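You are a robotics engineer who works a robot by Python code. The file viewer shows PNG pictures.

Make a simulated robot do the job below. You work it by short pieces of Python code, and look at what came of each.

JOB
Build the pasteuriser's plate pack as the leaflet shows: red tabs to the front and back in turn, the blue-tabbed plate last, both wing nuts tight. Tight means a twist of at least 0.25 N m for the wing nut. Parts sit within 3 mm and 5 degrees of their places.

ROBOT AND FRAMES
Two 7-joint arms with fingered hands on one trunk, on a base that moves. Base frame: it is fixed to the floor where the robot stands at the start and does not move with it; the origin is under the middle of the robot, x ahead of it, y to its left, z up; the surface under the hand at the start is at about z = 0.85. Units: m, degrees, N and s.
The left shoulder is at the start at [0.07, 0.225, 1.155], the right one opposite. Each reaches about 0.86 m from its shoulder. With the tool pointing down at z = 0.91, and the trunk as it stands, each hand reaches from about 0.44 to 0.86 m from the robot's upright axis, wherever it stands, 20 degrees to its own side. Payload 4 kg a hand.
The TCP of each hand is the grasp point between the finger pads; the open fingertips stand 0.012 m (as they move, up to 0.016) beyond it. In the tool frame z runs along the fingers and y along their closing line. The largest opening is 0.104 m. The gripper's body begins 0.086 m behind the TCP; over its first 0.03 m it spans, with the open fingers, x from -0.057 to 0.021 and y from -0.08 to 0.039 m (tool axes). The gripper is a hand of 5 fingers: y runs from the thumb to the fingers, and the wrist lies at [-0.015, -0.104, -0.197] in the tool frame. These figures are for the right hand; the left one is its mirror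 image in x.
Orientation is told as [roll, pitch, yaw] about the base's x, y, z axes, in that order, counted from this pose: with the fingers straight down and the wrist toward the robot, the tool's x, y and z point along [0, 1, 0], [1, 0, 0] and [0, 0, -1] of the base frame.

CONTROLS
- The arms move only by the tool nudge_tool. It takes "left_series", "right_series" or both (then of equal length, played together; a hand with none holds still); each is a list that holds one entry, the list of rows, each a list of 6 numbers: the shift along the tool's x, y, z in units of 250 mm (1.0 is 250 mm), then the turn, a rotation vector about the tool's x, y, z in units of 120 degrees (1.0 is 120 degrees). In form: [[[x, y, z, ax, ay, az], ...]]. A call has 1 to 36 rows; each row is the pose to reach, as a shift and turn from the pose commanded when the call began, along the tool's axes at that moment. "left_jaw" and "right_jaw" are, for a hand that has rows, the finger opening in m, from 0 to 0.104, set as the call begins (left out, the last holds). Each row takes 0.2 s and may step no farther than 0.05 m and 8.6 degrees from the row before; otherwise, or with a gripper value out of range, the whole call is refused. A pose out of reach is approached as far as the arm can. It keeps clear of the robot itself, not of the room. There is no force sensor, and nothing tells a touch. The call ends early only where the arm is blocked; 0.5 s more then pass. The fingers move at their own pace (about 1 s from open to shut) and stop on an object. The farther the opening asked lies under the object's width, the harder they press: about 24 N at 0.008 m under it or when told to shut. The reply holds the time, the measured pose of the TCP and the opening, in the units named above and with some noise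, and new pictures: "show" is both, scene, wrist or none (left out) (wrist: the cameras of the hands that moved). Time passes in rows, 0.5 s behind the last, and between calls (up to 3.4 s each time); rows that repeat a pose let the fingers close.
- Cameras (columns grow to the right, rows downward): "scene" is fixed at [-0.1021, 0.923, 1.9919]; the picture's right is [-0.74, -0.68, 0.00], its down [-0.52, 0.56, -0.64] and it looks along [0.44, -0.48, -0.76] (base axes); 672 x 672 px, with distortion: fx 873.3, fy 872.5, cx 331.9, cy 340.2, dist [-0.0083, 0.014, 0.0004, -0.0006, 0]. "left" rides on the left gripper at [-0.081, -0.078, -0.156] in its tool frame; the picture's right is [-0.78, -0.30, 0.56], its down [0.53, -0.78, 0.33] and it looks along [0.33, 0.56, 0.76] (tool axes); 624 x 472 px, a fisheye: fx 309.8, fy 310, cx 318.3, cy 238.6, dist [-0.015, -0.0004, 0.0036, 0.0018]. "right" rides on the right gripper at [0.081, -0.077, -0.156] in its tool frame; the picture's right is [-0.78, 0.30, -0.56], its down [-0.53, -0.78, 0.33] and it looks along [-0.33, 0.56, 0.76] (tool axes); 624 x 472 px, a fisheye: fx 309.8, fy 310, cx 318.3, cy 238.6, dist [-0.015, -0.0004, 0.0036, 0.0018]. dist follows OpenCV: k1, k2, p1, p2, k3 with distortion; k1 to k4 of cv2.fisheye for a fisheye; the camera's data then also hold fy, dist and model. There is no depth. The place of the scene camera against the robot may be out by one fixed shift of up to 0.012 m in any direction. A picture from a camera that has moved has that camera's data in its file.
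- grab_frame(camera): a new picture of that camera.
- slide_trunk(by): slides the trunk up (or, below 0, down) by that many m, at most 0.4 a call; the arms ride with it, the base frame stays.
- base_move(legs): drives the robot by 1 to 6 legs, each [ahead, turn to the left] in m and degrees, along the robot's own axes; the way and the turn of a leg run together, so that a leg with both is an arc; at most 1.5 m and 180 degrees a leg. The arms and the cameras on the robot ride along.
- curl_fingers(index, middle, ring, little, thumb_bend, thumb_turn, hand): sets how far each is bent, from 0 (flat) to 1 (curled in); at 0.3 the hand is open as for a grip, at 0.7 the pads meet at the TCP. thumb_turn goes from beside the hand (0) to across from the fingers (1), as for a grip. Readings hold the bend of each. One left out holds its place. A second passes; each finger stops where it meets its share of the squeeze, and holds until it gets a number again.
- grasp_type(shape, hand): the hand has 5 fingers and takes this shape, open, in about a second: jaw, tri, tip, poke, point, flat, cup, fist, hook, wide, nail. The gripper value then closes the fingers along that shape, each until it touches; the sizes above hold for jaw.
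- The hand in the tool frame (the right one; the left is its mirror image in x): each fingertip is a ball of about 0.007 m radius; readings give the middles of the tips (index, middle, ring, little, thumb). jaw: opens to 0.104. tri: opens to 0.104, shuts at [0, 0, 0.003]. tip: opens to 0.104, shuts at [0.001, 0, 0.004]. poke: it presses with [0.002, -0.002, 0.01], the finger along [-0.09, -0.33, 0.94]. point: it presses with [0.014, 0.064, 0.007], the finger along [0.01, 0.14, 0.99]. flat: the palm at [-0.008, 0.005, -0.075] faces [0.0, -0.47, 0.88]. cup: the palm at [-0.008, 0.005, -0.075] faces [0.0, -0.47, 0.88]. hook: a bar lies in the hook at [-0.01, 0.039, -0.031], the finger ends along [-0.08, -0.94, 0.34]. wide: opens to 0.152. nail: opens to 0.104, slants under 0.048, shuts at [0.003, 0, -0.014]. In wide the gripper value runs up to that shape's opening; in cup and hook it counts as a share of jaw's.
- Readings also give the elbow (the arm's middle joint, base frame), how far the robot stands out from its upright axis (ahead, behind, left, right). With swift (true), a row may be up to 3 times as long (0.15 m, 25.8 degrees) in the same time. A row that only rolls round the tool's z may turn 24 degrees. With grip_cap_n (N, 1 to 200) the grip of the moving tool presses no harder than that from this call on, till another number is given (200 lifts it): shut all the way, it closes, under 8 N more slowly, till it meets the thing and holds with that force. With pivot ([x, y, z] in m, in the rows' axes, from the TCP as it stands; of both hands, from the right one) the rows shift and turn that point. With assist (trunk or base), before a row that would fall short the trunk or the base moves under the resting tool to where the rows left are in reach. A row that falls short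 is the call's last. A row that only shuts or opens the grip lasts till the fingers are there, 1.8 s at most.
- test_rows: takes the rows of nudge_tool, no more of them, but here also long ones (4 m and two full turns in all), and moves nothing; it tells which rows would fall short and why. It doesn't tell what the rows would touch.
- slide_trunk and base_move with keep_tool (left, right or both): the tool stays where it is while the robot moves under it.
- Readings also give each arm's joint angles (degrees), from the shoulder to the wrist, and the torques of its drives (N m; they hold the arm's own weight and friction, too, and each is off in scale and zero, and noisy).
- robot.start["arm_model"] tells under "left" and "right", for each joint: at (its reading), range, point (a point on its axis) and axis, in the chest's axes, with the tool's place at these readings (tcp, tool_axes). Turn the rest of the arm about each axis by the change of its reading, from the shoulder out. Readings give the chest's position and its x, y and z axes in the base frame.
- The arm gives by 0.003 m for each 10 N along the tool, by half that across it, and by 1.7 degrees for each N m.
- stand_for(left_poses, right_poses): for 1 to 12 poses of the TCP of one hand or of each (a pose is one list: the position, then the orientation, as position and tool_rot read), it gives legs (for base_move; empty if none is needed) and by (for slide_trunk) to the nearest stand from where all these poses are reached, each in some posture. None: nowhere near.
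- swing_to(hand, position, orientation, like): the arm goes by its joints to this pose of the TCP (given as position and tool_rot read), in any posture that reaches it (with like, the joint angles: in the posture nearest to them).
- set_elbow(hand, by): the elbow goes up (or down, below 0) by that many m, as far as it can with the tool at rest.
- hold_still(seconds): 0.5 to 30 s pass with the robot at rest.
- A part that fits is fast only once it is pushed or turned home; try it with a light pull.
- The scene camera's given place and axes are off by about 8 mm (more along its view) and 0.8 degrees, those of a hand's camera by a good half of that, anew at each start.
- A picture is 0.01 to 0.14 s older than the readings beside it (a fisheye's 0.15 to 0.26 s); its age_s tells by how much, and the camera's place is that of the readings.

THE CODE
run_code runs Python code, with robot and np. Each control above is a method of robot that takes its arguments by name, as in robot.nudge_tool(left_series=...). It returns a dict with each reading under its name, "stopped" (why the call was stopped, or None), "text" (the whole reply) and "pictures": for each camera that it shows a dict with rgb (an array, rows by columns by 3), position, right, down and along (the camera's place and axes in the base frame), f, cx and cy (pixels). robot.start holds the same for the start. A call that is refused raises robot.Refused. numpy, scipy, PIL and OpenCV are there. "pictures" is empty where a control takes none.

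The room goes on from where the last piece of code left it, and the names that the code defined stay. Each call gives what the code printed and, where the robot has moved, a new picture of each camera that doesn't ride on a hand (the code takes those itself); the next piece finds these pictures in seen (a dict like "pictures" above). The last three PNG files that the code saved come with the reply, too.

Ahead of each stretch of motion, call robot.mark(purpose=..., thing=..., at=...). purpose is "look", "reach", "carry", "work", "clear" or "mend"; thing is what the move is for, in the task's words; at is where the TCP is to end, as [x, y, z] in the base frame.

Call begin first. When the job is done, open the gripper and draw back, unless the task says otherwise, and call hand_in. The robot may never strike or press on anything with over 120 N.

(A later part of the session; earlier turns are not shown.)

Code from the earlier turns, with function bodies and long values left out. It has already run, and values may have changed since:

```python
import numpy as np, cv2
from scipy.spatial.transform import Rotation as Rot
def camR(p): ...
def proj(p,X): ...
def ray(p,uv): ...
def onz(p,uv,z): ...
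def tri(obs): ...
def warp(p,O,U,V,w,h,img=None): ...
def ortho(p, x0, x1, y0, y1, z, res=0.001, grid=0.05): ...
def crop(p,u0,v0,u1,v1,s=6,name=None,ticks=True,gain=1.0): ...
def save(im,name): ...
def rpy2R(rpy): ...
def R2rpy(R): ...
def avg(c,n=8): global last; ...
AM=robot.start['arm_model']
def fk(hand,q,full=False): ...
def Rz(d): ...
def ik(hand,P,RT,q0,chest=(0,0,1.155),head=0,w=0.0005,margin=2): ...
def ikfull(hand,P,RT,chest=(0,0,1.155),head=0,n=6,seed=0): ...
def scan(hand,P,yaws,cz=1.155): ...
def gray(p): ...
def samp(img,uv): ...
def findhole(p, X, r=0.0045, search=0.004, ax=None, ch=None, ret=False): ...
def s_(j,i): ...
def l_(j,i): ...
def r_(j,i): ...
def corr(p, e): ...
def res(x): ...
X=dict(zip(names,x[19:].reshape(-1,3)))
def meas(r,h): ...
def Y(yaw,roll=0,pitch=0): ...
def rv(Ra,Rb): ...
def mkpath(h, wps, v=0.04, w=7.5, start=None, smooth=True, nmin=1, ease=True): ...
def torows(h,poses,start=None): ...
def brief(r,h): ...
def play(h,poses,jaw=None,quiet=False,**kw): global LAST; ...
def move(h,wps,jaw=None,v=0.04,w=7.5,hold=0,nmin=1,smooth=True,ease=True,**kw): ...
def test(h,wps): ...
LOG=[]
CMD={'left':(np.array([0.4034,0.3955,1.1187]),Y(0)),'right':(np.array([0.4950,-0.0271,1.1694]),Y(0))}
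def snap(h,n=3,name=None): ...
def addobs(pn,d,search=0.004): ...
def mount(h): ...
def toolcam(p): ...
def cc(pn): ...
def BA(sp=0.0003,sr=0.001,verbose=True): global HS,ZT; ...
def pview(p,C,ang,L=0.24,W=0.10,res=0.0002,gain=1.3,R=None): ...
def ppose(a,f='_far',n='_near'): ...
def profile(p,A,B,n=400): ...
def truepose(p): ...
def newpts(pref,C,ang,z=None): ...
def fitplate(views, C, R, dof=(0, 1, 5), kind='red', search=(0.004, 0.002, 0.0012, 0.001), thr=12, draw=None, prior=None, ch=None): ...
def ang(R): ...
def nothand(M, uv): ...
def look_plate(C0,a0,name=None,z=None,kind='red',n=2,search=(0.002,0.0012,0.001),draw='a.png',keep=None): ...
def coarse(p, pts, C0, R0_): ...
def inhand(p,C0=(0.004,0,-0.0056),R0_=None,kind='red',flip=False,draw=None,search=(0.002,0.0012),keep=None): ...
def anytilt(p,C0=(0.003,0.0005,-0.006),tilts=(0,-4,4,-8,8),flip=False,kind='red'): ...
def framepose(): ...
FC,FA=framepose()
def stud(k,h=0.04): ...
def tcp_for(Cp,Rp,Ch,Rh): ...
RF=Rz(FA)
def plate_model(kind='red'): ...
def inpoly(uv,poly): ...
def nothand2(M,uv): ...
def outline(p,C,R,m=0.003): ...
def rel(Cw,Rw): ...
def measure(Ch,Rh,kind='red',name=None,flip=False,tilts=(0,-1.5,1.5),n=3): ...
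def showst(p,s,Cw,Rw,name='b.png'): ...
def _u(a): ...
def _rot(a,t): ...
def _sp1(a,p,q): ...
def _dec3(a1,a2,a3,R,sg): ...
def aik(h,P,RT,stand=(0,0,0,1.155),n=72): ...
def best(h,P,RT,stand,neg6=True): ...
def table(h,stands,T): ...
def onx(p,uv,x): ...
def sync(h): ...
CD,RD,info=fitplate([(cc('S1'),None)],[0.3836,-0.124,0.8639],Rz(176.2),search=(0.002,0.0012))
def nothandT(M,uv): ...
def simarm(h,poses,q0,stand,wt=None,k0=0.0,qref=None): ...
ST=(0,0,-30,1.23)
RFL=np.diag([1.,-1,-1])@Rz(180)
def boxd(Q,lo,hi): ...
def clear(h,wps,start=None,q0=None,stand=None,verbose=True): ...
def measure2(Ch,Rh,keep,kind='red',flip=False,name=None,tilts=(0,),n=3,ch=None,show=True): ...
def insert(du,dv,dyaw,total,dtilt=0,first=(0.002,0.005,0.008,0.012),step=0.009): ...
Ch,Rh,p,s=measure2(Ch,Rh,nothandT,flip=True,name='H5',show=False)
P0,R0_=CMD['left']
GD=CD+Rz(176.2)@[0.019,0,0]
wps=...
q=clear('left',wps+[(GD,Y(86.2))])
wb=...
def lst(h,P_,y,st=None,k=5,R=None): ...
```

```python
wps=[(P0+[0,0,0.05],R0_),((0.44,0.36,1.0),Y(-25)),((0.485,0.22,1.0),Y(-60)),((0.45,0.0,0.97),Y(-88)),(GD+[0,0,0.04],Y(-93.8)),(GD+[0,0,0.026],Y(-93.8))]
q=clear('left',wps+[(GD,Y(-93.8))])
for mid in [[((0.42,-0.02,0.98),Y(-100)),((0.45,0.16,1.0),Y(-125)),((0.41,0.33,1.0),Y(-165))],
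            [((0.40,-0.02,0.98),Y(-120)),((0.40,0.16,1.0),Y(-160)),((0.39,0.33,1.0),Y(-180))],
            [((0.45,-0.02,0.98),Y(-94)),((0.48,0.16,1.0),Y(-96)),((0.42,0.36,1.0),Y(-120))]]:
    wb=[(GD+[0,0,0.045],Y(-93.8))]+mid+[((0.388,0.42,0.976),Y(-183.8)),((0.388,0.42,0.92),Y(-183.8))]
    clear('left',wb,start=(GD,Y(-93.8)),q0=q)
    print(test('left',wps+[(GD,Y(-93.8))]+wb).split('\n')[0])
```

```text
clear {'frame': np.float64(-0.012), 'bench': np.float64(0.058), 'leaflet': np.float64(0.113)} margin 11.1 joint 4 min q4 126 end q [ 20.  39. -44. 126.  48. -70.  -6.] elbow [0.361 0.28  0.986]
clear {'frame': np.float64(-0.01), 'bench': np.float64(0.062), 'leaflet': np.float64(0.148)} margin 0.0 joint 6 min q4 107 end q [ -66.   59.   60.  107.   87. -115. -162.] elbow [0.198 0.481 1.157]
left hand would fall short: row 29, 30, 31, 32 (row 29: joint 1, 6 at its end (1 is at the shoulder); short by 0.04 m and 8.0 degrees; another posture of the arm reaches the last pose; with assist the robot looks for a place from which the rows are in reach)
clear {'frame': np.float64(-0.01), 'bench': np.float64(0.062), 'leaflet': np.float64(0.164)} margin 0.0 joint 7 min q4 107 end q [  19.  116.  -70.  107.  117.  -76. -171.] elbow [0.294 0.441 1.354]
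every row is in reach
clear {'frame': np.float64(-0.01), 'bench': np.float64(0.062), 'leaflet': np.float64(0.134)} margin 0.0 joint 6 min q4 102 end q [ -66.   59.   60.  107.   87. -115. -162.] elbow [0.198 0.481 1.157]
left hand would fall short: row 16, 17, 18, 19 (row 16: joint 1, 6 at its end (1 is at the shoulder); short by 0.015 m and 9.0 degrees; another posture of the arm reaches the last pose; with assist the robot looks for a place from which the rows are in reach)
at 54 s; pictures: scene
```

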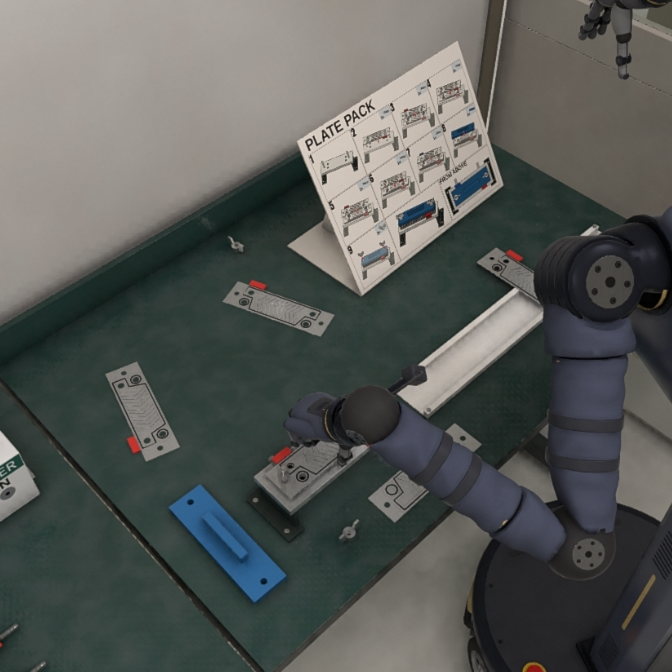

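```python
def simelbow(h,q,by,stand=None):
    stand=stand or ST; q=np.array(q,float); p0,R0_,pts,axs=fk(h,q,True); z0=pts[3][2]; rg=np.array(AM[h]['range'])
    for it in range(400):
        p,R,pts,axs=fk(h,q,True)
        if (pts[3][2]-z0-by)*np.sign(by)>=0: break
        J=np.vstack([np.cross(axs,p-pts).T,axs.T]); n=np.linalg.svd(J)[2][-1]
        dz=np.cross(axs[:3],pts[3]-pts[:3])[:,2]@n[:3]; n=n*np.sign(dz)*np.sign(by)
        qn=q+n*1.0+np.degrees(np.linalg.pinv(J)@np.r_[p0-p,Rot.from_matrix(R0_@R.T).as_rotvec()])
        if (qn<rg[:,0]+1).any() or (qn>rg[:,1]-1).any() or abs(dz)<0.005: break
        q=qn
    return q
w1=[(P0+[0,0,0.05],R0_),((0.44,0.37,1.0),Y(-25)),((0.475,0.28,1.0),Y(-50))]
w2=[((0.48,0.16,0.995),Y(-70)),((0.44,-0.01,0.965),Y(-88)),(GD+[0,0,0.04],Y(-93.8)),(GD+[0,0,0.026],Y(-93.8)),(GD,Y(-93.8))]
q1=clear('left',w1)
for by in (0.05,0.10,0.15):
    q2=simelbow('left',q1,by); print(by,q2.round(0))
    q=clear('left',w2,start=(np.array(w1[-1][0]),w1[-1][1]),q0=q2)
    for mid in [[((0.40,-0.02,0.98),Y(-120)),((0.40,0.16,1.0),Y(-160)),((0.39,0.33,1.0),Y(-180))],[((0.42,-0.02,0.98),Y(-110)),((0.44,0.16,1.0),Y(-140)),((0.41,0.33,1.0),Y(-172))]]:
        wb=[(GD+[0,0,0.045],Y(-93.8))]+mid+[((0.389,0.42,0.976),Y(-183.8)),((0.389,0.42,0.92),Y(-183.8))]
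        print('   ',end=''); clear('left',wb,start=(GD,Y(-93.8)),q0=q)
```

```text
clear {'frame': np.float64(0.128), 'bench': np.float64(0.112), 'leaflet': np.float64(0.169)} margin 12.4 joint 4 min q4 125 end q [-39.  40.  68. 126.  85. -90. -28.] elbow [0.159 0.428 1.038]
0.05 [-53.  44.  71. 126.  90. -78. -27.]
clear {'frame': np.float64(0.146), 'bench': np.float64(0.168), 'leaflet': np.float64(0.114)} margin 0.0 joint 1 min q4 127 end q [-66. 147.  35. 128.  13. -23.  81.] elbow [0.488 0.175 1.33 ]
   clear {'frame': np.float64(0.146), 'bench': np.float64(0.189), 'leaflet': np.float64(0.164)} margin 0.0 joint 1 min q4 107 end q [-10. 123. -57. 107. -48.  62.  -1.] elbow [0.349 0.387 1.393]
   clear {'frame': np.float64(0.146), 'bench': np.float64(0.189), 'leaflet': np.float64(0.144)} margin 0.0 joint 1 min q4 107 end q [ -9. 123. -58. 107. -49.  62.  -0.] elbow [0.346 0.39  1.391]
0.1 [-65.  46.  74. 126.  94. -69. -28.]
clear {'frame': np.float64(0.163), 'bench': np.float64(0.196), 'leaflet': np.float64(0.114)} margin 0.0 joint 1 min q4 127 end q [-66. 147.  35. 128.  13. -23.  81.] elbow [0.488 0.175 1.33 ]
   clear {'frame': np.float64(0.146), 'bench': np.float64(0.189), 'leaflet': np.float64(0.164)} margin 0.0 joint 1 min q4 107 end q [-10. 123. -57. 107. -48.  62.  -1.] elbow [0.349 0.387 1.393]
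   clear {'frame': np.float64(0.146), 'bench': np.float64(0.189), 'leaflet': np.float64(0.144)} margin 0.0 joint 1 min q4 107 end q [ -9. 123. -58. 107. -49.  62.  -0.] elbow [0.346 0.39  1.391]
0.15 [-65.  46.  74. 126.  94. -69. -28.]
clear {'frame': np.float64(0.163), 'bench': np.float64(0.196), 'leaflet': np.float64(0.114)} margin 0.0 joint 1 min q4 127 end q [-66. 147.  35. 128.  13. -23.  81.] elbow [0.488 0.175 1.33 ]
   clear {'frame': np.float64(0.146), 'bench': np.float64(0.189), 'leaflet': np.float64(0.164)} margin 0.0 joint 1 min q4 107 end q [-10. 123. -57. 107. -48.  62.  -1.] elbow [0.349 0.387 1.393]
   clear {'frame': np.float64(0.146), 'bench': np.float64(0.189), 'leaflet': np.float64(0.144)} margin 0.0 joint 1 min q4 107 end q [ -9. 123. -58. 107. -49.  62.  -0.] elbow [0.346 0.39  1.391]
at 54 s; pictures: none, as the robot has not moved
```

```python
w1=[(P0+[0,0,0.05],R0_),((0.44,0.37,1.005),Y(-25)),((0.48,0.22,1.03),Y(-62)),((0.44,0.0,1.0),Y(-90)),(GD+[0,0,0.075],Y(-93.8))]
q1=clear('left',w1)
for by in (0.08,0.14,0.2):
    q2=simelbow('left',q1,by); print(by,q2.round(0))
    q=clear('left',[(GD,Y(-93.8))],start=(np.array(w1[-1][0]),w1[-1][1]),q0=q2)
    for mid in [[((0.40,-0.02,0.98),Y(-120)),((0.40,0.16,1.0),Y(-160)),((0.39,0.33,1.0),Y(-180))],[((0.42,-0.02,0.98),Y(-110)),((0.44,0.16,1.0),Y(-140)),((0.41,0.33,1.0),Y(-172))]]:
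        wb=[(GD+[0,0,0.045],Y(-93.8))]+mid+[((0.389,0.385,0.976),Y(-183.8)),((0.389,0.385,0.92),Y(-183.8))]
        print('   ',end=''); clear('left',wb,start=(GD,Y(-93.8)),q0=q)
```

```text
clear {'frame': np.float64(0.12), 'bench': np.float64(0.119), 'leaflet': np.float64(0.136)} margin 0.0 joint 1 min q4 126 end q [-66. 139.  45. 133.  48. -26.  50.] elbow [0.485 0.22  1.321]
0.08 [-66. 139.  45. 133.  48. -26.  50.]
clear {'frame': np.float64(0.28), 'bench': np.float64(0.196), 'leaflet': np.float64(0.184)} margin 0.0 joint 1 min q4 128 end q [-66. 147.  35. 128.  13. -23.  81.] elbow [0.488 0.175 1.33 ]
   clear {'frame': np.float64(0.144), 'bench': np.float64(0.19), 'leaflet': np.float64(0.164)} margin 0.0 joint 1 min q4 111 end q [-13. 124. -52. 111. -47.  60.   4.] elbow [0.357 0.378 1.396]
   clear {'frame': np.float64(0.144), 'bench': np.float64(0.19), 'leaflet': np.float64(0.144)} margin 0.0 joint 1 min q4 111 end q [-11. 124. -52. 111. -48.  61.   5.] elbow [0.354 0.382 1.395]
0.14 [-66. 139.  45. 133.  48. -26.  50.]
clear {'frame': np.float64(0.28), 'bench': np.float64(0.196), 'leaflet': np.float64(0.184)} margin 0.0 joint 1 min q4 128 end q [-66. 147.  35. 128.  13. -23.  81.] elbow [0.488 0.175 1.33 ]
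   clear {'frame': np.float64(0.144), 'bench': np.float64(0.19), 'leaflet': np.float64(0.164)} margin 0.0 joint 1 min q4 111 end q [-13. 124. -52. 111. -47.  60.   4.] elbow [0.357 0.378 1.396]
   clear {'frame': np.float64(0.144), 'bench': np.float64(0.19), 'leaflet': np.float64(0.144)} margin 0.0 joint 1 min q4 111 end q [-11. 124. -52. 111. -48.  61.   5.] elbow [0.354 0.382 1.395]
0.2 [-66. 139.  45. 133.  48. -26.  50.]
clear {'frame': np.float64(0.28), 'bench': np.float64(0.196), 'leaflet': np.float64(0.184)} margin 0.0 joint 1 min q4 128 end q [-66. 147.  35. 128.  13. -23.  81.] elbow [0.488 0.175 1.33 ]
   clear {'frame': np.float64(0.144), 'bench': np.float64(0.19), 'leaflet': np.float64(0.164)} margin 0.0 joint 1 min q4 111 end q [-13. 124. -52. 111. -47.  60.   4.] elbow [0.357 0.378 1.396]
   clear {'frame': np.float64(0.144), 'bench': np.float64(0.19), 'leaflet': np.float64(0.144)} margin 0.0 joint 1 min q4 111 end q [-11. 124. -52. 111. -48.  61.   5.] elbow [0.354 0.382 1.395]
at 54 s; pictures: none, as the robot has not moved
```

```python
def margins(h,wps,start,q0,stand=None):
    ps=mkpath(h,wps,0.025,4,start=start,ease=False); o=simarm(h,ps,q0,stand or ST); rg=np.array(AM[h]['range']); Q=np.array([a[0] for a in o])
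    m=np.minimum(Q-rg[:,0],rg[:,1]-Q); return m.min(),int(np.argmin(m.min(0)))+1,np.abs(np.diff(Q,axis=0)).max(),o[-1][0],o[-1][1]
o=aik('left',GD,Y(-93.8),ST); o=o[(o[:,5]<0)&(o[:,7]>8)]
mids={'a':[((0.40,-0.02,0.98),Y(-120)),((0.40,0.16,1.0),Y(-160)),((0.39,0.33,1.0),Y(-180))],'b':[((0.42,-0.02,0.98),Y(-110)),((0.44,0.16,1.0),Y(-140)),((0.41,0.33,1.0),Y(-172))],'c':[((0.38,-0.04,0.96),Y(-135)),((0.37,0.12,0.985),Y(-178)),((0.385,0.30,0.99),Y(-184))]}
for a in o[::2]:
    print(a[:8].round(0).astype(int).tolist(),a[8:].round(2))
    for k,mid in mids.items():
        wb=[(GD+[0,0,0.045],Y(-93.8))]+mid+[((0.389,0.385,0.976),Y(-183.8)),((0.389,0.385,0.92),Y(-183.8))]
        m,j,st,q,e=margins('left',wb,(GD,Y(-93.8)),a[:7]); print('      ',k,round(m),'j',j,'step',round(st),q.round(0).astype(int).tolist(),e.round(2))
```

```text
[14, 34, -36, 126, 46, -76, -12, 18] [0.33 0.27 0.96]
       a 0 j 1 step 11 [-66, 61, 57, 111, 90, -115, -155] [0.21 0.48 1.16]
       b 0 j 1 step 9 [-66, 61, 57, 111, 90, -115, -155] [0.21 0.48 1.16]
       c 0 j 1 step 21 [-66, 61, 57, 111, 90, -115, -155] [0.21 0.48 1.16]
[21, 40, -45, 126, 48, -70, -5, 18] [0.37 0.28 0.99]
       a 5 j 7 step 10 [17, 115, -65, 111, 117, -75, -165] [0.3  0.44 1.35]
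       b 5 j 7 step 16 [15, 115, -64, 111, 118, -75, -165] [0.3  0.44 1.35]
       c 6 j 7 step 9 [18, 115, -65, 111, 116, -76, -164] [0.3  0.44 1.35]
[30, 46, -56, 126, 49, -63, 1, 18] [0.4  0.29 1.03]
       a 9 j 7 step 8 [29, 113, -72, 111, 113, -81, -162] [0.29 0.45 1.33]
       b 9 j 7 step 9 [28, 113, -71, 111, 113, -80, -162] [0.29 0.45 1.33]
       c 9 j 7 step 7 [31, 113, -73, 111, 112, -81, -162] [0.28 0.46 1.33]
[41, 50, -70, 126, 50, -56, 8, 18] [0.43 0.29 1.06]
       a 12 j 7 step 9 [45, 112, -82, 111, 108, -87, -160] [0.27 0.47 1.31]
       b 12 j 7 step 9 [44, 112, -81, 111, 109, -86, -160] [0.27 0.47 1.31]
       c 12 j 7 step 6 [46, 112, -83, 111, 108, -87, -160] [0.27 0.47 1.3 ]
[55, 51, -85, 126, 49, -49, 16, 18] [0.45 0.28 1.1 ]
       a 9 j 6 step 10 [64, 111, -95, 111, 104, -94, -158] [0.25 0.48 1.27]
       b 10 j 6 step 9 [63, 111, -94, 111, 104, -93, -158] [0.25 0.48 1.28]
       c 11 j 6 step 7 [65, 111, -95, 111, 104, -94, -158] [0.25 0.48 1.27]
[69, 51, -101, 126, 47, -42, 24, 18] [0.47 0.27 1.14]
       a 1 j 6 step 12 [86, 113, -108, 111, 98, -103, -156] [0.23 0.49 1.23]
       b 2 j 6 step 11 [85, 113, -108, 111, 99, -102, -156] [0.23 0.49 1.23]
       c 2 j 6 step 9 [85, 113, -108, 111, 99, -102, -156] [0.23 0.49 1.23]
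[81, 48, -116, 126, 43, -35, 35, 18] [0.49 0.25 1.19]
       a 0 j 6 step 16 [90, 114, -111, 111, 97, -104, -156] [0.23 0.49 1.22]
       b 0 j 6 step 14 [91, 114, -112, 111, 97, -105, -156] [0.23 0.49 1.22]
       c 0 j 6 step 12 [92, 114, -112, 111, 97, -105, -156] [0.23 0.49 1.22]
[92, 44, -128, 126, 36, -29, 48, 18] [0.5  0.22 1.23]
       a 0 j 3 step 33 [90, 114, -111, 111, -83, 105, 24] [0.23 0.49 1.22]
       b 0 j 3 step 44 [91, 114, -112, 111, -83, 105, 24] [0.23 0.49 1.22]
       c 0 j 3 step 17 [93, 114, -113, 111, -83, 106, 24] [0.23 0.49 1.22]
[100, 38, -139, 126, 24, -25, 65, 8] [0.5  0.19 1.26]
       a 0 j 3 step 29 [90, 114, -111, 111, -83, 105, 24] [0.23 0.49 1.22]
       b 0 j 3 step 33 [91, 114, -112, 111, -83, 105, 24] [0.23 0.49 1.22]
       c 0 j 3 step 15 [93, 114, -113, 111, -83, 106, 24] [0.23 0.49 1.22]
at 54 s; pictures: none, as the robot has not moved
```

```python
def near(h,P_,R_,qlike,stand=None):
    o=aik(h,P_,R_,stand or ST,n=360); return o[np.argmin(np.linalg.norm(o[:,:7]-np.array(qlike),axis=1))]
def world(h,q,stand=None):
    stand=stand or ST; p,R,pts,axs=fk(h,q,True); Rb=Rz(stand[2]); o=np.array([stand[0],stand[1],stand[3]]); return Rb@p+o,Rb@R,Rb@pts[3]+o
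HD=GD+[0,0,0.05]
qd=clear('left',[(HD,Y(-93.8))],start=(GD,Y(-93.8)),q0=[43,50,-72,126,50,-55,9])
qa=clear('left',[(P0+[0,0,0.04],R0_),((0.42,0.39,0.99),Y(-15))])
for t in np.linspace(0,1,9):
    p,R,e=world('left',qa+(qd-qa)*t); print(p.round(3),R2rpy(R).round(0),e.round(2))
for zz in (0.985,1.0):
    w1=[(P0+[0,0,0.045],R0_),((0.45,0.36,zz),Y(-22)),((0.50,0.20,zz),Y(-55)),((0.455,0.0,zz-0.01),Y(-86)),(GD+[0,0,0.075],Y(-93.8))]
    clear('left',w1)
```

```text
clear {'frame': np.float64(0.063), 'bench': np.float64(0.146), 'leaflet': np.float64(0.186)} margin 12.9 joint 4 min q4 128 end q [ 48.  51. -69. 131.  56. -60.  11.] elbow [0.443 0.285 1.087]
clear {'frame': np.float64(0.158), 'bench': np.float64(0.13), 'leaflet': np.float64(0.295)} margin 12.7 joint 4 min q4 129 end q [-44.  23.  85. 129.  74. -91. -17.] elbow [0.069 0.387 1.014]
[0.42 0.39 0.99] [ -0.   0. -15.] [0.07 0.39 1.01]
[0.479 0.279 0.965] [ -8.  -5. -26.] [0.13 0.37 0.98]
[0.511 0.162 0.965] [-13. -10. -37.] [0.19 0.35 0.96]
[0.514 0.054 0.979] [-14. -14. -49.] [0.24 0.34 0.96]
[ 0.492 -0.036  0.993] [-12. -16. -61.] [0.3  0.32 0.97]
[ 0.455 -0.099  0.995] [ -9. -16. -72.] [0.35 0.3  0.99]
[ 0.416 -0.134  0.982] [ -5. -13. -82.] [0.39 0.29 1.02]
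[ 0.383 -0.141  0.954] [ -2.  -7. -89.] [0.42 0.28 1.05]
[ 0.365 -0.123  0.917] [  0.   0. -94.] [0.44 0.28 1.09]
clear {'frame': np.float64(-0.006), 'bench': np.float64(0.066), 'leaflet': np.float64(0.09)} margin 11.0 joint 4 min q4 127 end q [ 26.  37. -38. 133.  54. -83.  -1.] elbow [0.384 0.255 0.994]
clear {'frame': np.float64(0.008), 'bench': np.float64(0.082), 'leaflet': np.float64(0.097)} margin 10.8 joint 4 min q4 128 end q [ 30.  40. -42. 133.  55. -80.   2.] elbow [0.397 0.263 1.01 ]
at 54 s; pictures: none, as the robot has not moved
```

```python
for zz,xx,ya in [(1.01,0.50,-55),(1.02,0.50,-55),(1.03,0.50,-55),(1.04,0.50,-55),(1.05,0.50,-55),(1.03,0.52,-50),(1.05,0.52,-50),(1.06,0.53,-45)]:
    w1=[(P0+[0,0,0.045],R0_),((0.45,0.36,min(zz,1.01)),Y(-18)),((xx,0.20,zz),Y(ya)),((0.455,0.0,zz-0.02),Y(-84)),(GD+[0,0,0.06],Y(-93.8)),(GD+[0,0,0.027],Y(-93.8))]
    print(zz,xx,end=' '); clear('left',w1)
```

```text
1.01 0.5 clear {'frame': np.float64(-0.008), 'bench': np.float64(0.072), 'leaflet': np.float64(0.102)} margin 9.6 joint 4 min q4 129 end q [ 24.  41. -45. 129.  51. -73.  -2.] elbow [0.379 0.277 1.   ]
1.02 0.5 clear {'frame': np.float64(0.112), 'bench': np.float64(0.112), 'leaflet': np.float64(0.107)} margin 0.0 joint 1 min q4 129 end q [-66. 144.  38. 130.  26. -23.  69.] elbow [0.487 0.192 1.327]
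1.03 0.5 clear {'frame': np.float64(0.116), 'bench': np.float64(0.113), 'leaflet': np.float64(0.111)} margin 0.0 joint 1 min q4 129 end q [-66. 144.  38. 130.  26. -23.  69.] elbow [0.487 0.192 1.327]
1.04 0.5 clear {'frame': np.float64(0.119), 'bench': np.float64(0.114), 'leaflet': np.float64(0.116)} margin 0.0 joint 1 min q4 129 end q [-66. 144.  38. 130.  26. -23.  69.] elbow [0.487 0.192 1.327]
1.05 0.5 clear {'frame': np.float64(0.121), 'bench': np.float64(0.114), 'leaflet': np.float64(0.121)} margin 0.0 joint 1 min q4 129 end q [-66. 144.  38. 130.  26. -23.  69.] elbow [0.487 0.192 1.327]
1.03 0.52 clear {'frame': np.float64(0.115), 'bench': np.float64(0.112), 'leaflet': np.float64(0.092)} margin 0.0 joint 1 min q4 127 end q [-66. 144.  38. 130.  26. -23.  69.] elbow [0.487 0.192 1.327]
1.05 0.52 clear {'frame': np.float64(0.121), 'bench': np.float64(0.114), 'leaflet': np.float64(0.103)} margin 0.0 joint 1 min q4 127 end q [-66. 144.  38. 130.  26. -23.  69.] elbow [0.487 0.192 1.327]
1.06 0.53 clear {'frame': np.float64(0.122), 'bench': np.float64(0.114), 'leaflet': np.float64(0.096)} margin 0.0 joint 1 min q4 127 end q [-66. 144.  38. 130.  26. -23.  69.] elbow [0.487 0.192 1.327]
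at 54 s; pictures: none, as the robot has not moved
```

```python
ST2=(0,0,-30,1.29)
qa=clear('left',[(P0+[0,0,0.02],R0_)])
st=(P0+[0,0,0.08],R0_)
for zz,xx,ya in [(1.0,0.49,-55),(1.02,0.49,-55),(1.04,0.49,-55),(1.06,0.49,-55)]:
    w1=[((0.45,0.36,min(zz,1.02)),Y(-20)),((xx,0.20,zz),Y(ya)),((0.445,0.0,zz-0.03),Y(-84)),(GD+[0,0,0.06],Y(-93.8)),(GD+[0,0,0.027],Y(-93.8)),(GD,Y(-93.8))]
    print(zz,xx,end=' '); q=clear('left',w1,start=st,q0=qa,stand=ST2)
    for by in (0,0.04,0.08):
        q2=simelbow('left',q,by,ST2) if by else q
        for k in 'ac':
            wb=[(GD+[0,0,0.045],Y(-93.8))]+mids[k]+[((0.389,0.385,0.976),Y(-183.8)),((0.389,0.385,0.92),Y(-183.8))]
            m,j,s_,qq,e=margins('left',wb,(GD,Y(-93.8)),q2,ST2); print('      ',by,k,round(m),'j',j,'step',round(s_),qq.round(0).astype(int).tolist(),e.round(2))
```

```text
clear {'frame': np.float64(0.158), 'bench': np.float64(0.132), 'leaflet': np.float64(0.316)} margin 13.6 joint 4 min q4 130 end q [-43.  11.  83. 130.  65. -86. -17.] elbow [0.029 0.339 0.993]
1.0 0.49 clear {'frame': np.float64(0.025), 'bench': np.float64(0.063), 'leaflet': np.float64(0.105)} margin 12.6 joint 4 min q4 119 end q [  4.  26. -30. 119.  41. -73. -24.] elbow [0.273 0.26  0.991]
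       0 a 0 j 1 step 8 [-65, 63, 44, 106, 87, -106, -157] [0.22 0.48 1.22]
       0 c 0 j 1 step 15 [-65, 63, 44, 106, 87, -106, -157] [0.22 0.48 1.22]
       0.04 a 5 j 7 step 9 [4, 108, -60, 106, 115, -68, -164] [0.34 0.43 1.38]
       0.04 c 7 j 7 step 7 [9, 107, -63, 106, 114, -69, -164] [0.33 0.44 1.37]
       0.08 a 10 j 7 step 8 [24, 105, -74, 106, 110, -74, -162] [0.31 0.45 1.36]
       0.08 c 10 j 7 step 6 [28, 105, -77, 106, 109, -75, -161] [0.31 0.45 1.35]
1.02 0.49 clear {'frame': np.float64(0.025), 'bench': np.float64(0.073), 'leaflet': np.float64(0.116)} margin 11.2 joint 4 min q4 119 end q [  6.  30. -34. 119.  42. -70. -21.] elbow [0.291 0.269 1.001]
       0 a 0 j 1 step 8 [-65, 63, 44, 106, 87, -106, -157] [0.22 0.48 1.22]
       0 c 3 j 7 step 25 [-4, 110, -55, 106, 118, -65, -166] [0.35 0.43 1.38]
       0.04 a 7 j 7 step 8 [9, 107, -63, 106, 114, -69, -164] [0.33 0.44 1.37]
       0.04 c 8 j 7 step 7 [14, 106, -67, 106, 112, -71, -163] [0.32 0.44 1.37]
       0.08 a 10 j 7 step 8 [29, 105, -77, 106, 109, -75, -161] [0.31 0.45 1.35]
       0.08 c 11 j 7 step 6 [32, 105, -80, 106, 108, -76, -161] [0.31 0.46 1.35]
1.04 0.49 clear {'frame': np.float64(0.025), 'bench': np.float64(0.083), 'leaflet': np.float64(0.124)} margin 10.0 joint 4 min q4 119 end q [  9.  33. -38. 119.  43. -68. -18.] elbow [0.307 0.276 1.011]
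       0 a 0 j 1 step 17 [-65, 63, 44, 106, 87, -106, -157] [0.22 0.48 1.22]
       0 c 4 j 7 step 11 [-1, 109, -57, 106, 117, -66, -165] [0.34 0.43 1.38]
       0.04 a 8 j 7 step 8 [14, 107, -66, 106, 113, -71, -163] [0.32 0.44 1.37]
       0.04 c 9 j 7 step 6 [18, 106, -70, 106, 111, -72, -162] [0.32 0.45 1.36]
       0.08 a 11 j 7 step 9 [34, 105, -82, 106, 108, -77, -161] [0.3  0.46 1.35]
       0.08 c 12 j 7 step 6 [38, 105, -84, 106, 107, -77, -160] [0.3  0.46 1.34]
1.06 0.49 clear {'frame': np.float64(0.026), 'bench': np.float64(0.095), 'leaflet': np.float64(0.134)} margin 9.2 joint 4 min q4 119 end q [ 12.  36. -42. 119.  44. -65. -14.] elbow [0.325 0.282 1.023]
       0 a 4 j 7 step 11 [0, 109, -57, 106, 117, -66, -165] [0.34 0.43 1.38]
       0 c 6 j 7 step 8 [5, 108, -61, 106, 115, -68, -164] [0.33 0.44 1.37]
       0.04 a 9 j 7 step 8 [20, 106, -71, 106, 111, -73, -162] [0.32 0.45 1.36]
       0.04 c 10 j 7 step 6 [24, 105, -74, 106, 110, -74, -162] [0.31 0.45 1.36]
       0.08 a 12 j 7 step 9 [40, 105, -86, 106, 106, -78, -160] [0.3  0.46 1.34]
       0.08 c 12 j 7 step 7 [43, 105, -88, 106, 106, -79, -160] [0.3  0.46 1.34]
at 54 s; pictures: none, as the robot has not moved
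```

```python
P0,R0_=CMD['left']
robot.mark(purpose='clear',thing='second red-tabbed plate',at=[float(a) for a in P0+[0,0,0.08]])
r=play('left',[(P0+[0,0,z],R0_) for z in (0.002,0.010,0.020)],jaw=0.074,grip_cap_n=200,quiet=True)
r=robot.slide_trunk(by=0.06); LAST=r; LOG.append(r); print(r['chest position'],r['stopped'])
for h in CMD: CMD[h]=(CMD[h][0]+[0,0,0.06],CMD[h][1])
ST=ST2; brief(r,'left')
w1=[((0.45,0.36,1.02),Y(-20)),((0.49,0.20,1.05),Y(-55)),((0.445,0.0,1.01),Y(-84)),(GD+[0,0,0.06],Y(-93.8)),(GD+[0,0,0.03],Y(-93.8))]
clear('left',w1); t=test('left',w1); print(t.split('\n')[0])
if t.startswith('every'):
    robot.mark(purpose='reach',thing='third red-tabbed plate',at=[float(a) for a in GD])
    r=move('left',w1,v=0.045,w=7.5)
    r=robot.set_elbow(hand='left',by=0.08); LAST=r; LOG.append(r); brief(r,'left')
    p=snap('left',3,'D1'); Pt,Rt=truepose(p)
    C,R,info=fitplate([(cc(p),nothandT)],CD,RD,search=(0.003,0.002,0.0012),thr=8)
    C,R,info=fitplate([(cc(p),nothandT)],C,R,dof=(0,1,2,5),search=(0.0012,0.001),thr=8,draw='a.png'); print(C,ang(R),info,'in tool',Rt.T@(C-Pt),Pt)
```

```text
[0.0003, 0.0001, 1.2889] None
left t 56.8 pos [0.3903 0.4057 1.0022] rot [-0.2, -0.1, -4.3] err mm [ 0.6  0.7 -1.6] deg [ 0.05 -0.06 -0.03] gap 0.0742 stopped None
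   q [-42.4, 11.2, 82.9, 130.5, 65.5, -85.8, -17.1] tq [-5.57, 8.79, 6.86, 6.24, 0.33, 0.54, -0.05] elbow [0.029, 0.3394, 1.0498]
   bend [0.42, 0.42, 0.95, 0.96, 0.41, 0.99] tips [[-0.0091, 0.0445, 0.0034], [0.0086, 0.0439, 0.0034], [0.0254, -0.0069, -0.0559], [0.0373, -0.0083, -0.0617], [-0.0003, -0.0456, 0.0027]]
clear {'frame': np.float64(0.025), 'bench': np.float64(0.09), 'leaflet': np.float64(0.128)} margin 9.9 joint 4 min q4 123 end q [ 11.  34. -38. 123.  44. -71. -14.] elbow [0.321 0.274 1.018]
every row is in reach
left t 60.8 pos [ 0.3647 -0.1218  0.8962] rot [-0.2, 0.1, -93.9] err mm [-0.   0.9 -1. ] deg [ 0.11  0.19 -0.1 ] gap 0.0742 stopped None
   q [11.0, 33.2, -36.9, 122.9, 44.4, -72.0, -15.0] tq [3.88, 4.25, 6.03, 8.83, 0.21, 0.75, -0.08] elbow [0.3193, 0.2721, 1.0139]
   bend [0.42, 0.42, 0.95, 0.96, 0.41, 0.99] tips [[-0.0091, 0.0445, 0.0034], [0.0086, 0.0439, 0.0034], [0.0254, -0.0069, -0.0559], [0.0373, -0.0083, -0.0617], [-0.0003, -0.0456, 0.0027]]
left t 61.9 pos [ 0.3646 -0.1228  0.8968] rot [0.1, 0.1, -93.8] err mm [-0.1 -0.1 -0.4] deg [ 0.09 -0.11 -0.  ] gap 0.0742 stopped None
   q [33.0, 46.9, -64.8, 122.9, 47.2, -55.5, 3.0] tq [5.01, 4.97, 8.06, 7.62, 0.13, 0.73, -0.14] elbow [0.4037, 0.2909, 1.0915]
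   bend [0.42, 0.42, 0.95, 0.96, 0.41, 0.99] tips [[-0.0091, 0.0445, 0.0034], [0.0086, 0.0439, 0.0034], [0.0254, -0.0069, -0.0559], [0.0373, -0.0083, -0.0617], [-0.0003, -0.0456, 0.0027]]
[ 0.38680502 -0.12380163  0.86268345] 176.30915227332022 {'n': 96, 'med': 0.1, 'sd': array([0.04, 0.06, 0.12, 0.39]), 'bias': array([0.12, 0.17, 0.08])} in tool [0.02111667 0.00058455 0.03283672] [ 0.36572756 -0.12195958  0.89549889]
at 62 s; pictures: scene, a.png
```

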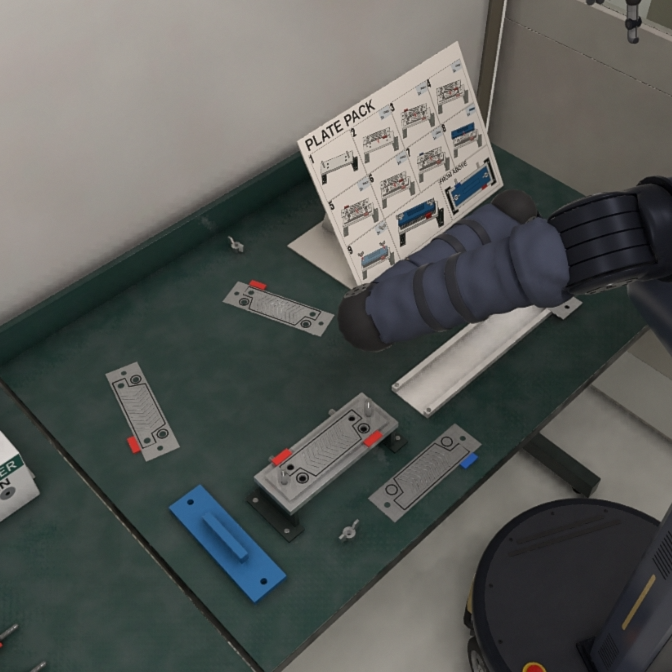

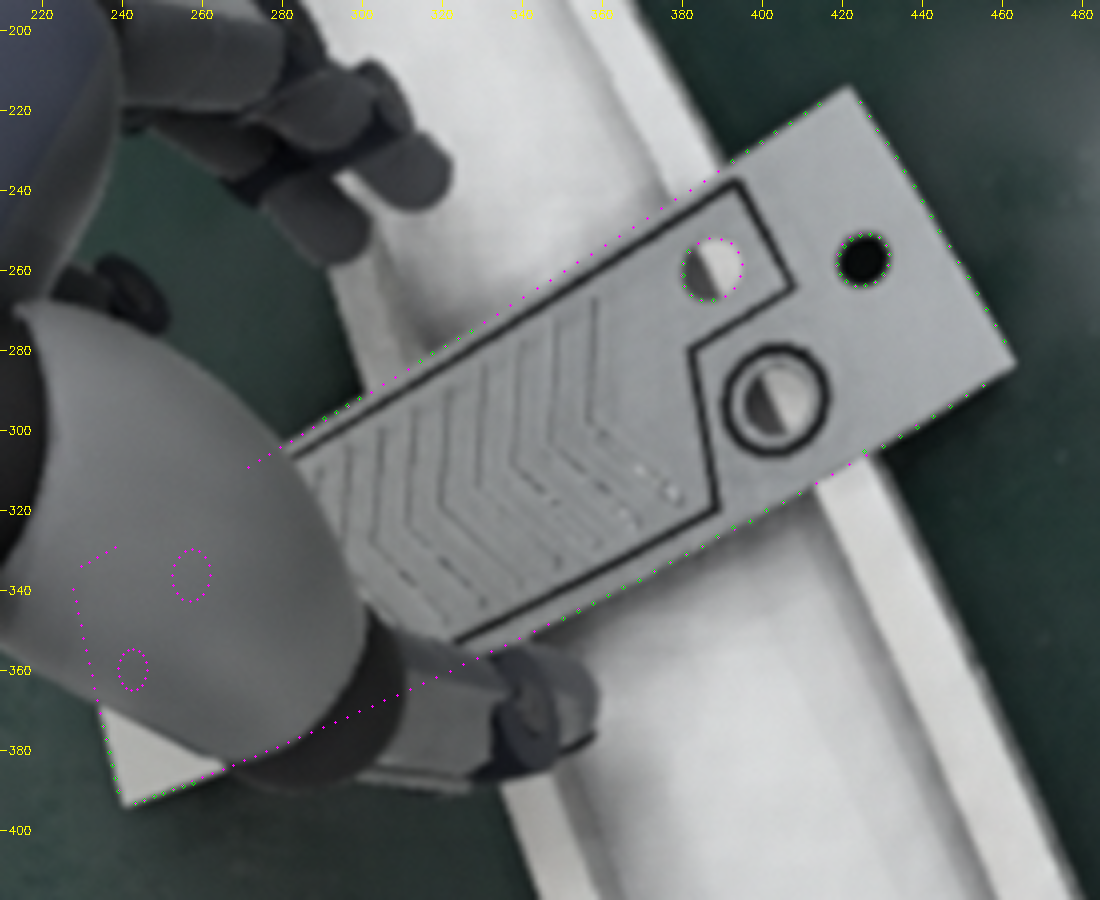

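```python
print('rail inner edge in tool',[(Rt.T@(a-Pt)).round(4) for a in onz(cc(p),[(313,281),(306,263)],C[2]-0.001)])
P0,Rg=CMD['left']; G=P0+Rg@np.array([0.0015,0.001,0.0292]); print(G)
r=move('left',[(G+[0,0,0.010],Rg),(G,Rg)],v=0.011)
r=play('left',[(G,Rg)],jaw=0.0,grip_cap_n=22)
p=snap('left',2); Pt,Rt=truepose(p)
Ch,Rh,info=fitplate([(toolcam(p),nothandT)],[0.019,-0.001,0.003],RFL,search=(0.002,0.0012),thr=8)
Ch,Rh,info=fitplate([(toolcam(p),nothandT)],Ch,Rh,dof=range(6),search=(0.0012,0.001),thr=8,draw='a.png'); print((Ch*1000).round(2),Rot.from_matrix(Rh@RFL.T).as_rotvec(degrees=True).round(2),info)
Pn,Rn=tcp_for(FC+[0,0,0.0495],RF,Ch,Rh); print(Pn,R2rpy(Rn))
wps=[(G+[0,0,0.045],Rg),((0.38,-0.04,0.96),Y(-132)),((0.37,0.12,0.99),Y(-172)),((0.385,0.30,0.997),Y(-183)),(Pn+[0,-0.01,0.028],Rn),(Pn+[0,0,0.012],Rn),(Pn,Rn)]
clear('left',wps+[(Pn-[0,0,0.04],Rn)]); print(test('left',wps+[(Pn-[0,0,0.04],Rn)]))
```

```text
rail inner edge in tool [array([0.0174, 0.0314, 0.0337]), array([0.0179, 0.0484, 0.0337])]
[ 0.36617333 -0.12380472  0.868     ]
left t 62.9 pos [ 0.3668 -0.1231  0.867 ] rot [-0.2, 0.1, -93.9] err mm [ 0.6  0.7 -1. ] deg [ 0.11  0.19 -0.1 ] gap 0.0742 stopped None
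   q [30.7, 45.9, -65.8, 118.8, 45.7, -51.8, 0.7] tq [5.05, 4.25, 7.4, 7.91, 0.09, 0.62, -0.06] elbow [0.398, 0.2925, 1.0845]
   bend [0.42, 0.42, 0.95, 0.96, 0.41, 0.99] tips [[-0.0091, 0.0445, 0.0034], [0.0086, 0.0439, 0.0034], [0.0254, -0.0069, -0.0559], [0.0373, -0.0083, -0.0617], [-0.0003, -0.0456, 0.0027]]
left t 64.6 pos [ 0.3665 -0.1232  0.8672] rot [-0.1, 0.1, -93.9] err mm [ 0.3  0.6 -0.8] deg [ 0.11  0.09 -0.1 ] gap 0.0473 stopped None
   q [30.6, 45.9, -65.8, 118.9, 45.6, -51.8, 0.8] tq [5.26, 5.09, 7.52, 7.35, 0.13, 0.65, -0.11] elbow [0.398, 0.2925, 1.0845]
   bend [0.52, 0.52, 0.98, 0.99, 0.53, 1.0] tips [[-0.009, 0.0302, 0.0036], [0.0091, 0.031, 0.0047], [0.0248, -0.0072, -0.0597], [0.0364, -0.0078, -0.0665], [-0.0004, -0.0348, 0.0028]]
[20.3  -0.92  3.99] [0.07 0.05 1.03] {'n': 101, 'med': 0.1, 'sd': array([0.07, 0.16, 0.32, 3.4 , 2.42, 0.8 ]), 'bias': array([0.2 , 0.13, 0.06])}
[0.38785417 0.42285662 0.96388787] [-4.73545971e-02 -6.90699705e-02  1.77237383e+02]
clear {'frame': np.float64(0.068), 'bench': np.float64(0.164), 'leaflet': np.float64(0.17)} margin 4.4 joint 7 min q4 102 end q [  35.  107.  -84.  102.  110.  -76. -167.] elbow [0.296 0.459 1.356]
every row is in reach
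left fingertips at the last pose, as now bent (base frame): [[0.358, 0.434, 0.92], [0.356, 0.416, 0.92], [0.393, 0.398, 0.984], [0.394, 0.387, 0.99], [0.421, 0.422, 0.921]]
at 65 s; pictures: scene, a.png
```

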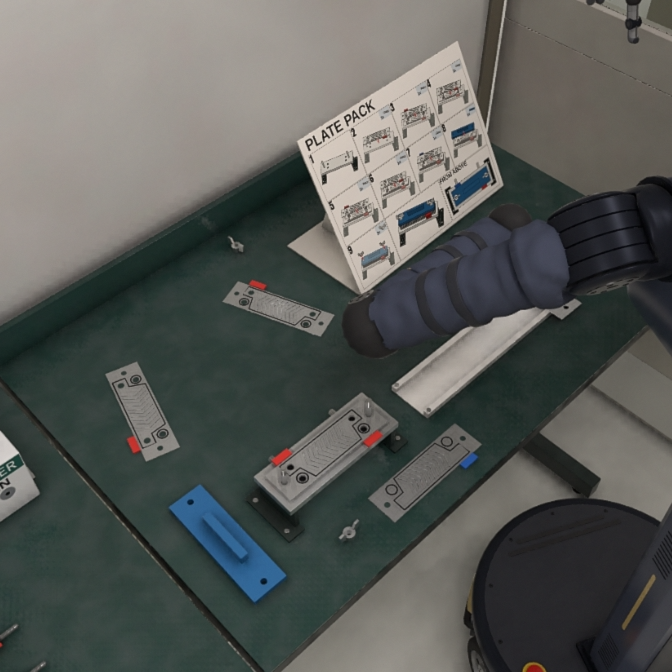

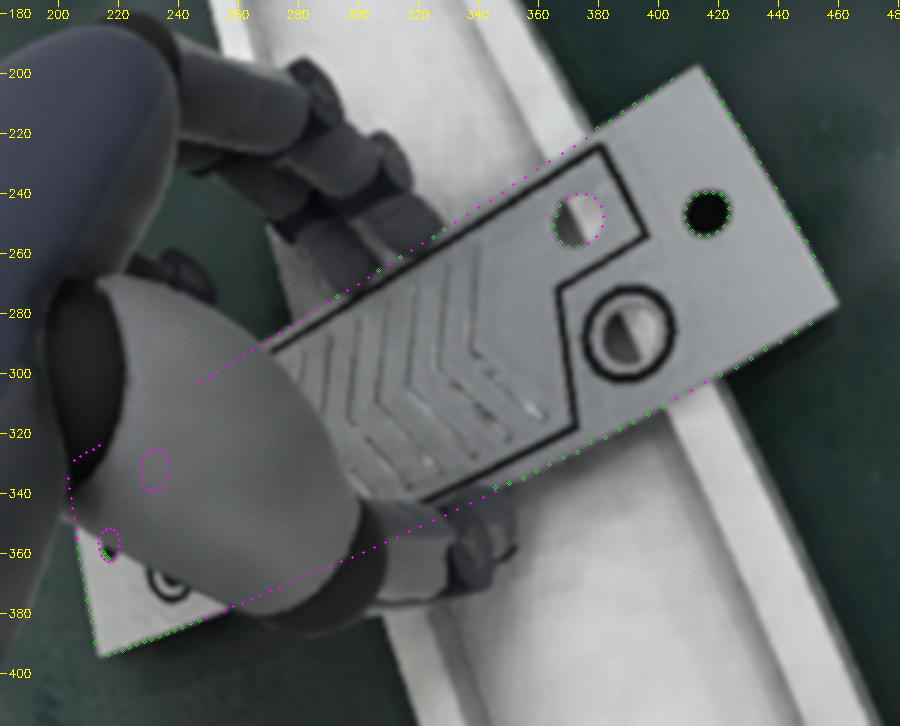

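```python
def showst(p,s,Cw,Rw,name='b.png',kh=-1):
    ims=[]
    for q,k,hw,sc in [(cc(p),kh,24,10),(cc(s),1,15,16),(cc(s),-1,15,16)]:
        uv=proj(q,stud(k,0.042))[0].astype(int); box=(uv[0]-hw,uv[1]-hw,uv[0]+hw,uv[1]+hw); im=crop(q,*box,s=sc,gain=1.4)
        t=np.linspace(0,2*np.pi,24,endpoint=False); ci=np.c_[np.cos(t),np.sin(t),0*t]
        Ws=[Cw+Rw@[.085,0,0],Cw+Rw@[-.085,0,0]]; W=min(Ws,key=lambda w:np.linalg.norm(w-stud(k)))
        for pts,col in [(stud(k,0.042)+ci*0.003,(255,0,0)),(W+ci@Rw.T*0.0045,(0,255,0))]:
            for a in proj(q,pts): cv2.circle(im,(int((a[0]-box[0]+.5)*sc),int((a[1]-box[1]+.5)*sc)),1,col,-1)
        ims.append(im)
    save(np.hstack(ims),name)
robot.mark(purpose='carry',thing='third red-tabbed plate',at=[float(a) for a in Pn])
r=move('left',wps,v=0.04,w=6.5,hold=2)
Ch,Rh,p,s=measure2(Ch,Rh,nothandT,name='H6',show=False,tilts=(0,-1.5,1.5)); Pt,Rt=truepose(p); showst(p,s,Pt+Rt@Ch,Rt@Rh,kh=1)
```

```text
left t 70.0 pos [0.3873 0.424  0.9638] rot [-0.2, -0.2, 177.4] err mm [-0.6  1.1 -0.1] deg [0.16 0.12 0.16] gap 0.0449 stopped None
   q [36.9, 112.3, -81.6, 105.2, 110.4, -81.6, -167.2] tq [-0.71, 17.6, 6.75, 0.12, 0.23, -0.9, -0.06] elbow [0.2774, 0.4619, 1.3757]
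   bend [0.52, 0.52, 1.0, 1.0, 0.55, 1.0] tips [[-0.009, 0.0302, 0.0036], [0.008, 0.0315, 0.0047], [0.0247, -0.0042, -0.0661], [0.0375, -0.0048, -0.071], [0.0008, -0.0341, 0.0032]]
in hand [20.66 -0.3   6.12] change [0.36 0.63 2.13] [ 0.86 -2.55  0.37] {'n': 56, 'med': 0.13, 'sd': array([0.13, 0.29, 0.56, 5.79, 3.99, 1.96]), 'bias': array([ 0.23, -0.46,  0.07])}
by picture: right hole-tip [-0.03  1.22  1.72] left hole-tip [-0.24  0.81 10.11] rot [-0.52 -2.83 -0.15]
by reading: right hole-tip [0.85 1.51 1.21] left hole-tip [0.66 0.91 9.26] rot [-0.68 -2.71 -0.22]
at 70 s; pictures: scene, a.png, b.png
```

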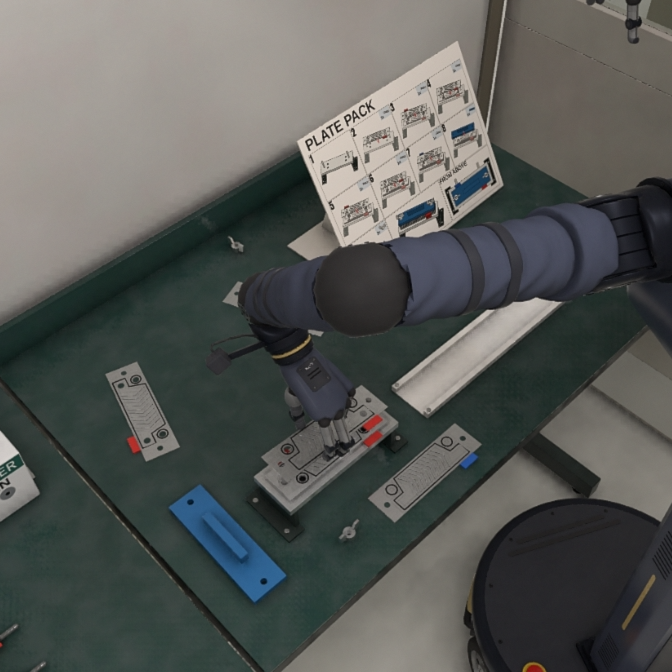

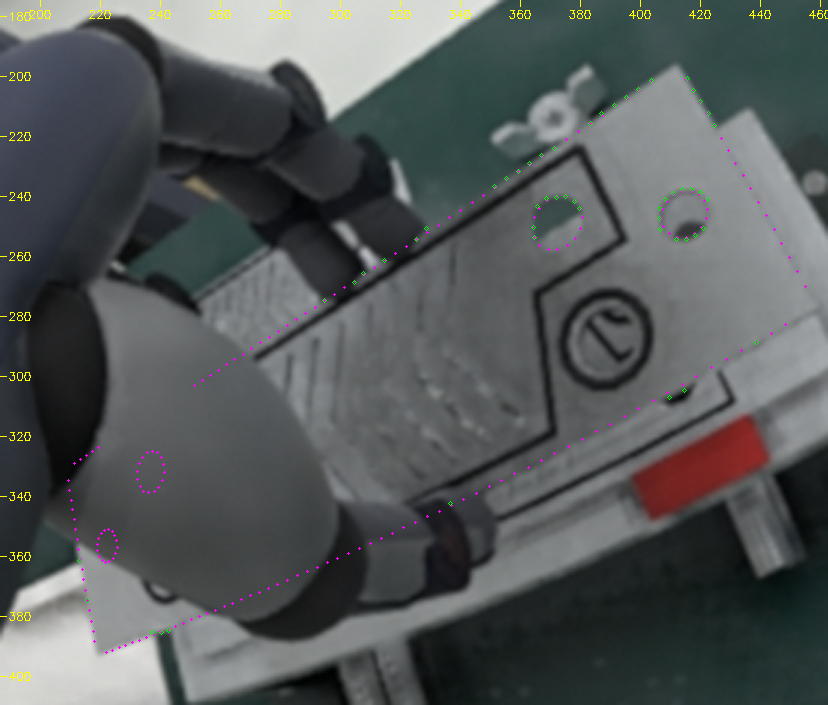

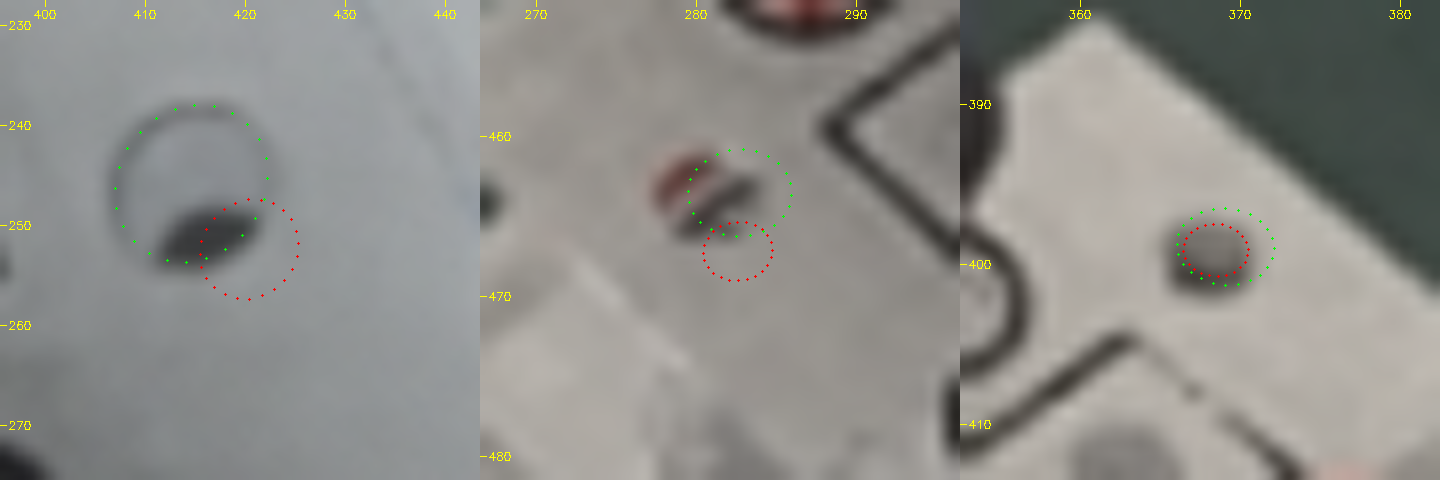

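```python
S6=snap('scene',10,'S6'); cs=cc(S6)
Cw,Rw=Pt+Rt@Ch,Rt@Rh
def keepS(M,uv): return ~inpoly(uv,[(278,380),(352,380),(358,400),(356,455),(322,462),(316,425),(282,420)])
def ov(cam,Cw,Rw,box,s,name,kind='red',gain=1.3):
    im=crop(cam,*box,s=s,gain=gain); Mp=plate_model(kind)[0]
    for a in proj(cam,Cw+Mp@Rw.T): cv2.circle(im,(int((a[0]-box[0]+.5)*s),int((a[1]-box[1]+.5)*s)),1,(255,0,255),-1)
    save(im,name)
C,R,info=fitplate([(cs,lambda M,uv:keepS(M,uv)&((M[:,1]<-0.0275)|((M[:,0]<-0.0975)&(M[:,1]<0.0))|((M[:,0]>0.0975)&(M[:,1]<-0.008))))],Cw+RF@[0.002,-0.001,0],Rw,search=(0.002,0.0015,0.001),thr=6); print(rel(C,R),info)
ov(cs,C,R,(245,378,405,500),8,'a.png')
for sg,uv in [(1,(280.4,463.5)),(-1,(368.1,399.3))]:
    W=Cw+Rw@[sg*.085,0,0]; print(sg,RF.T@(onz(cs,uv,W[2])[0]-stud(sg,0.042))*1000)
ch=cc(p); save(pview(ch,FC,FA,L=0.26,W=0.13,res=0.0002),'b.png')
for n in ['F_r','F_l']: print(n,proj(ch,X[n]))
crop(p,180,100,580,440,s=3,name='c.png',gain=1.2)
```

```text
right hole-tip [2.61 1.42 1.72] left hole-tip [ 2.39 -0.8  10.11] rot [-0.54 -2.83 -0.76] {'n': 45, 'med': 0.06, 'sd': array([0.06, 0.05, 0.68]), 'bias': array([0.18, 0.  , 0.  ])}
1 [ 2.03411039 -1.54429314 10.11410302]
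-1 [1.54651458 0.66580449 1.71949547]
F_r [[219.67792064 314.54975266]]
F_l [[318.5209446  252.68584025]]
at 70 s; pictures: a.png, b.png, c.png
```

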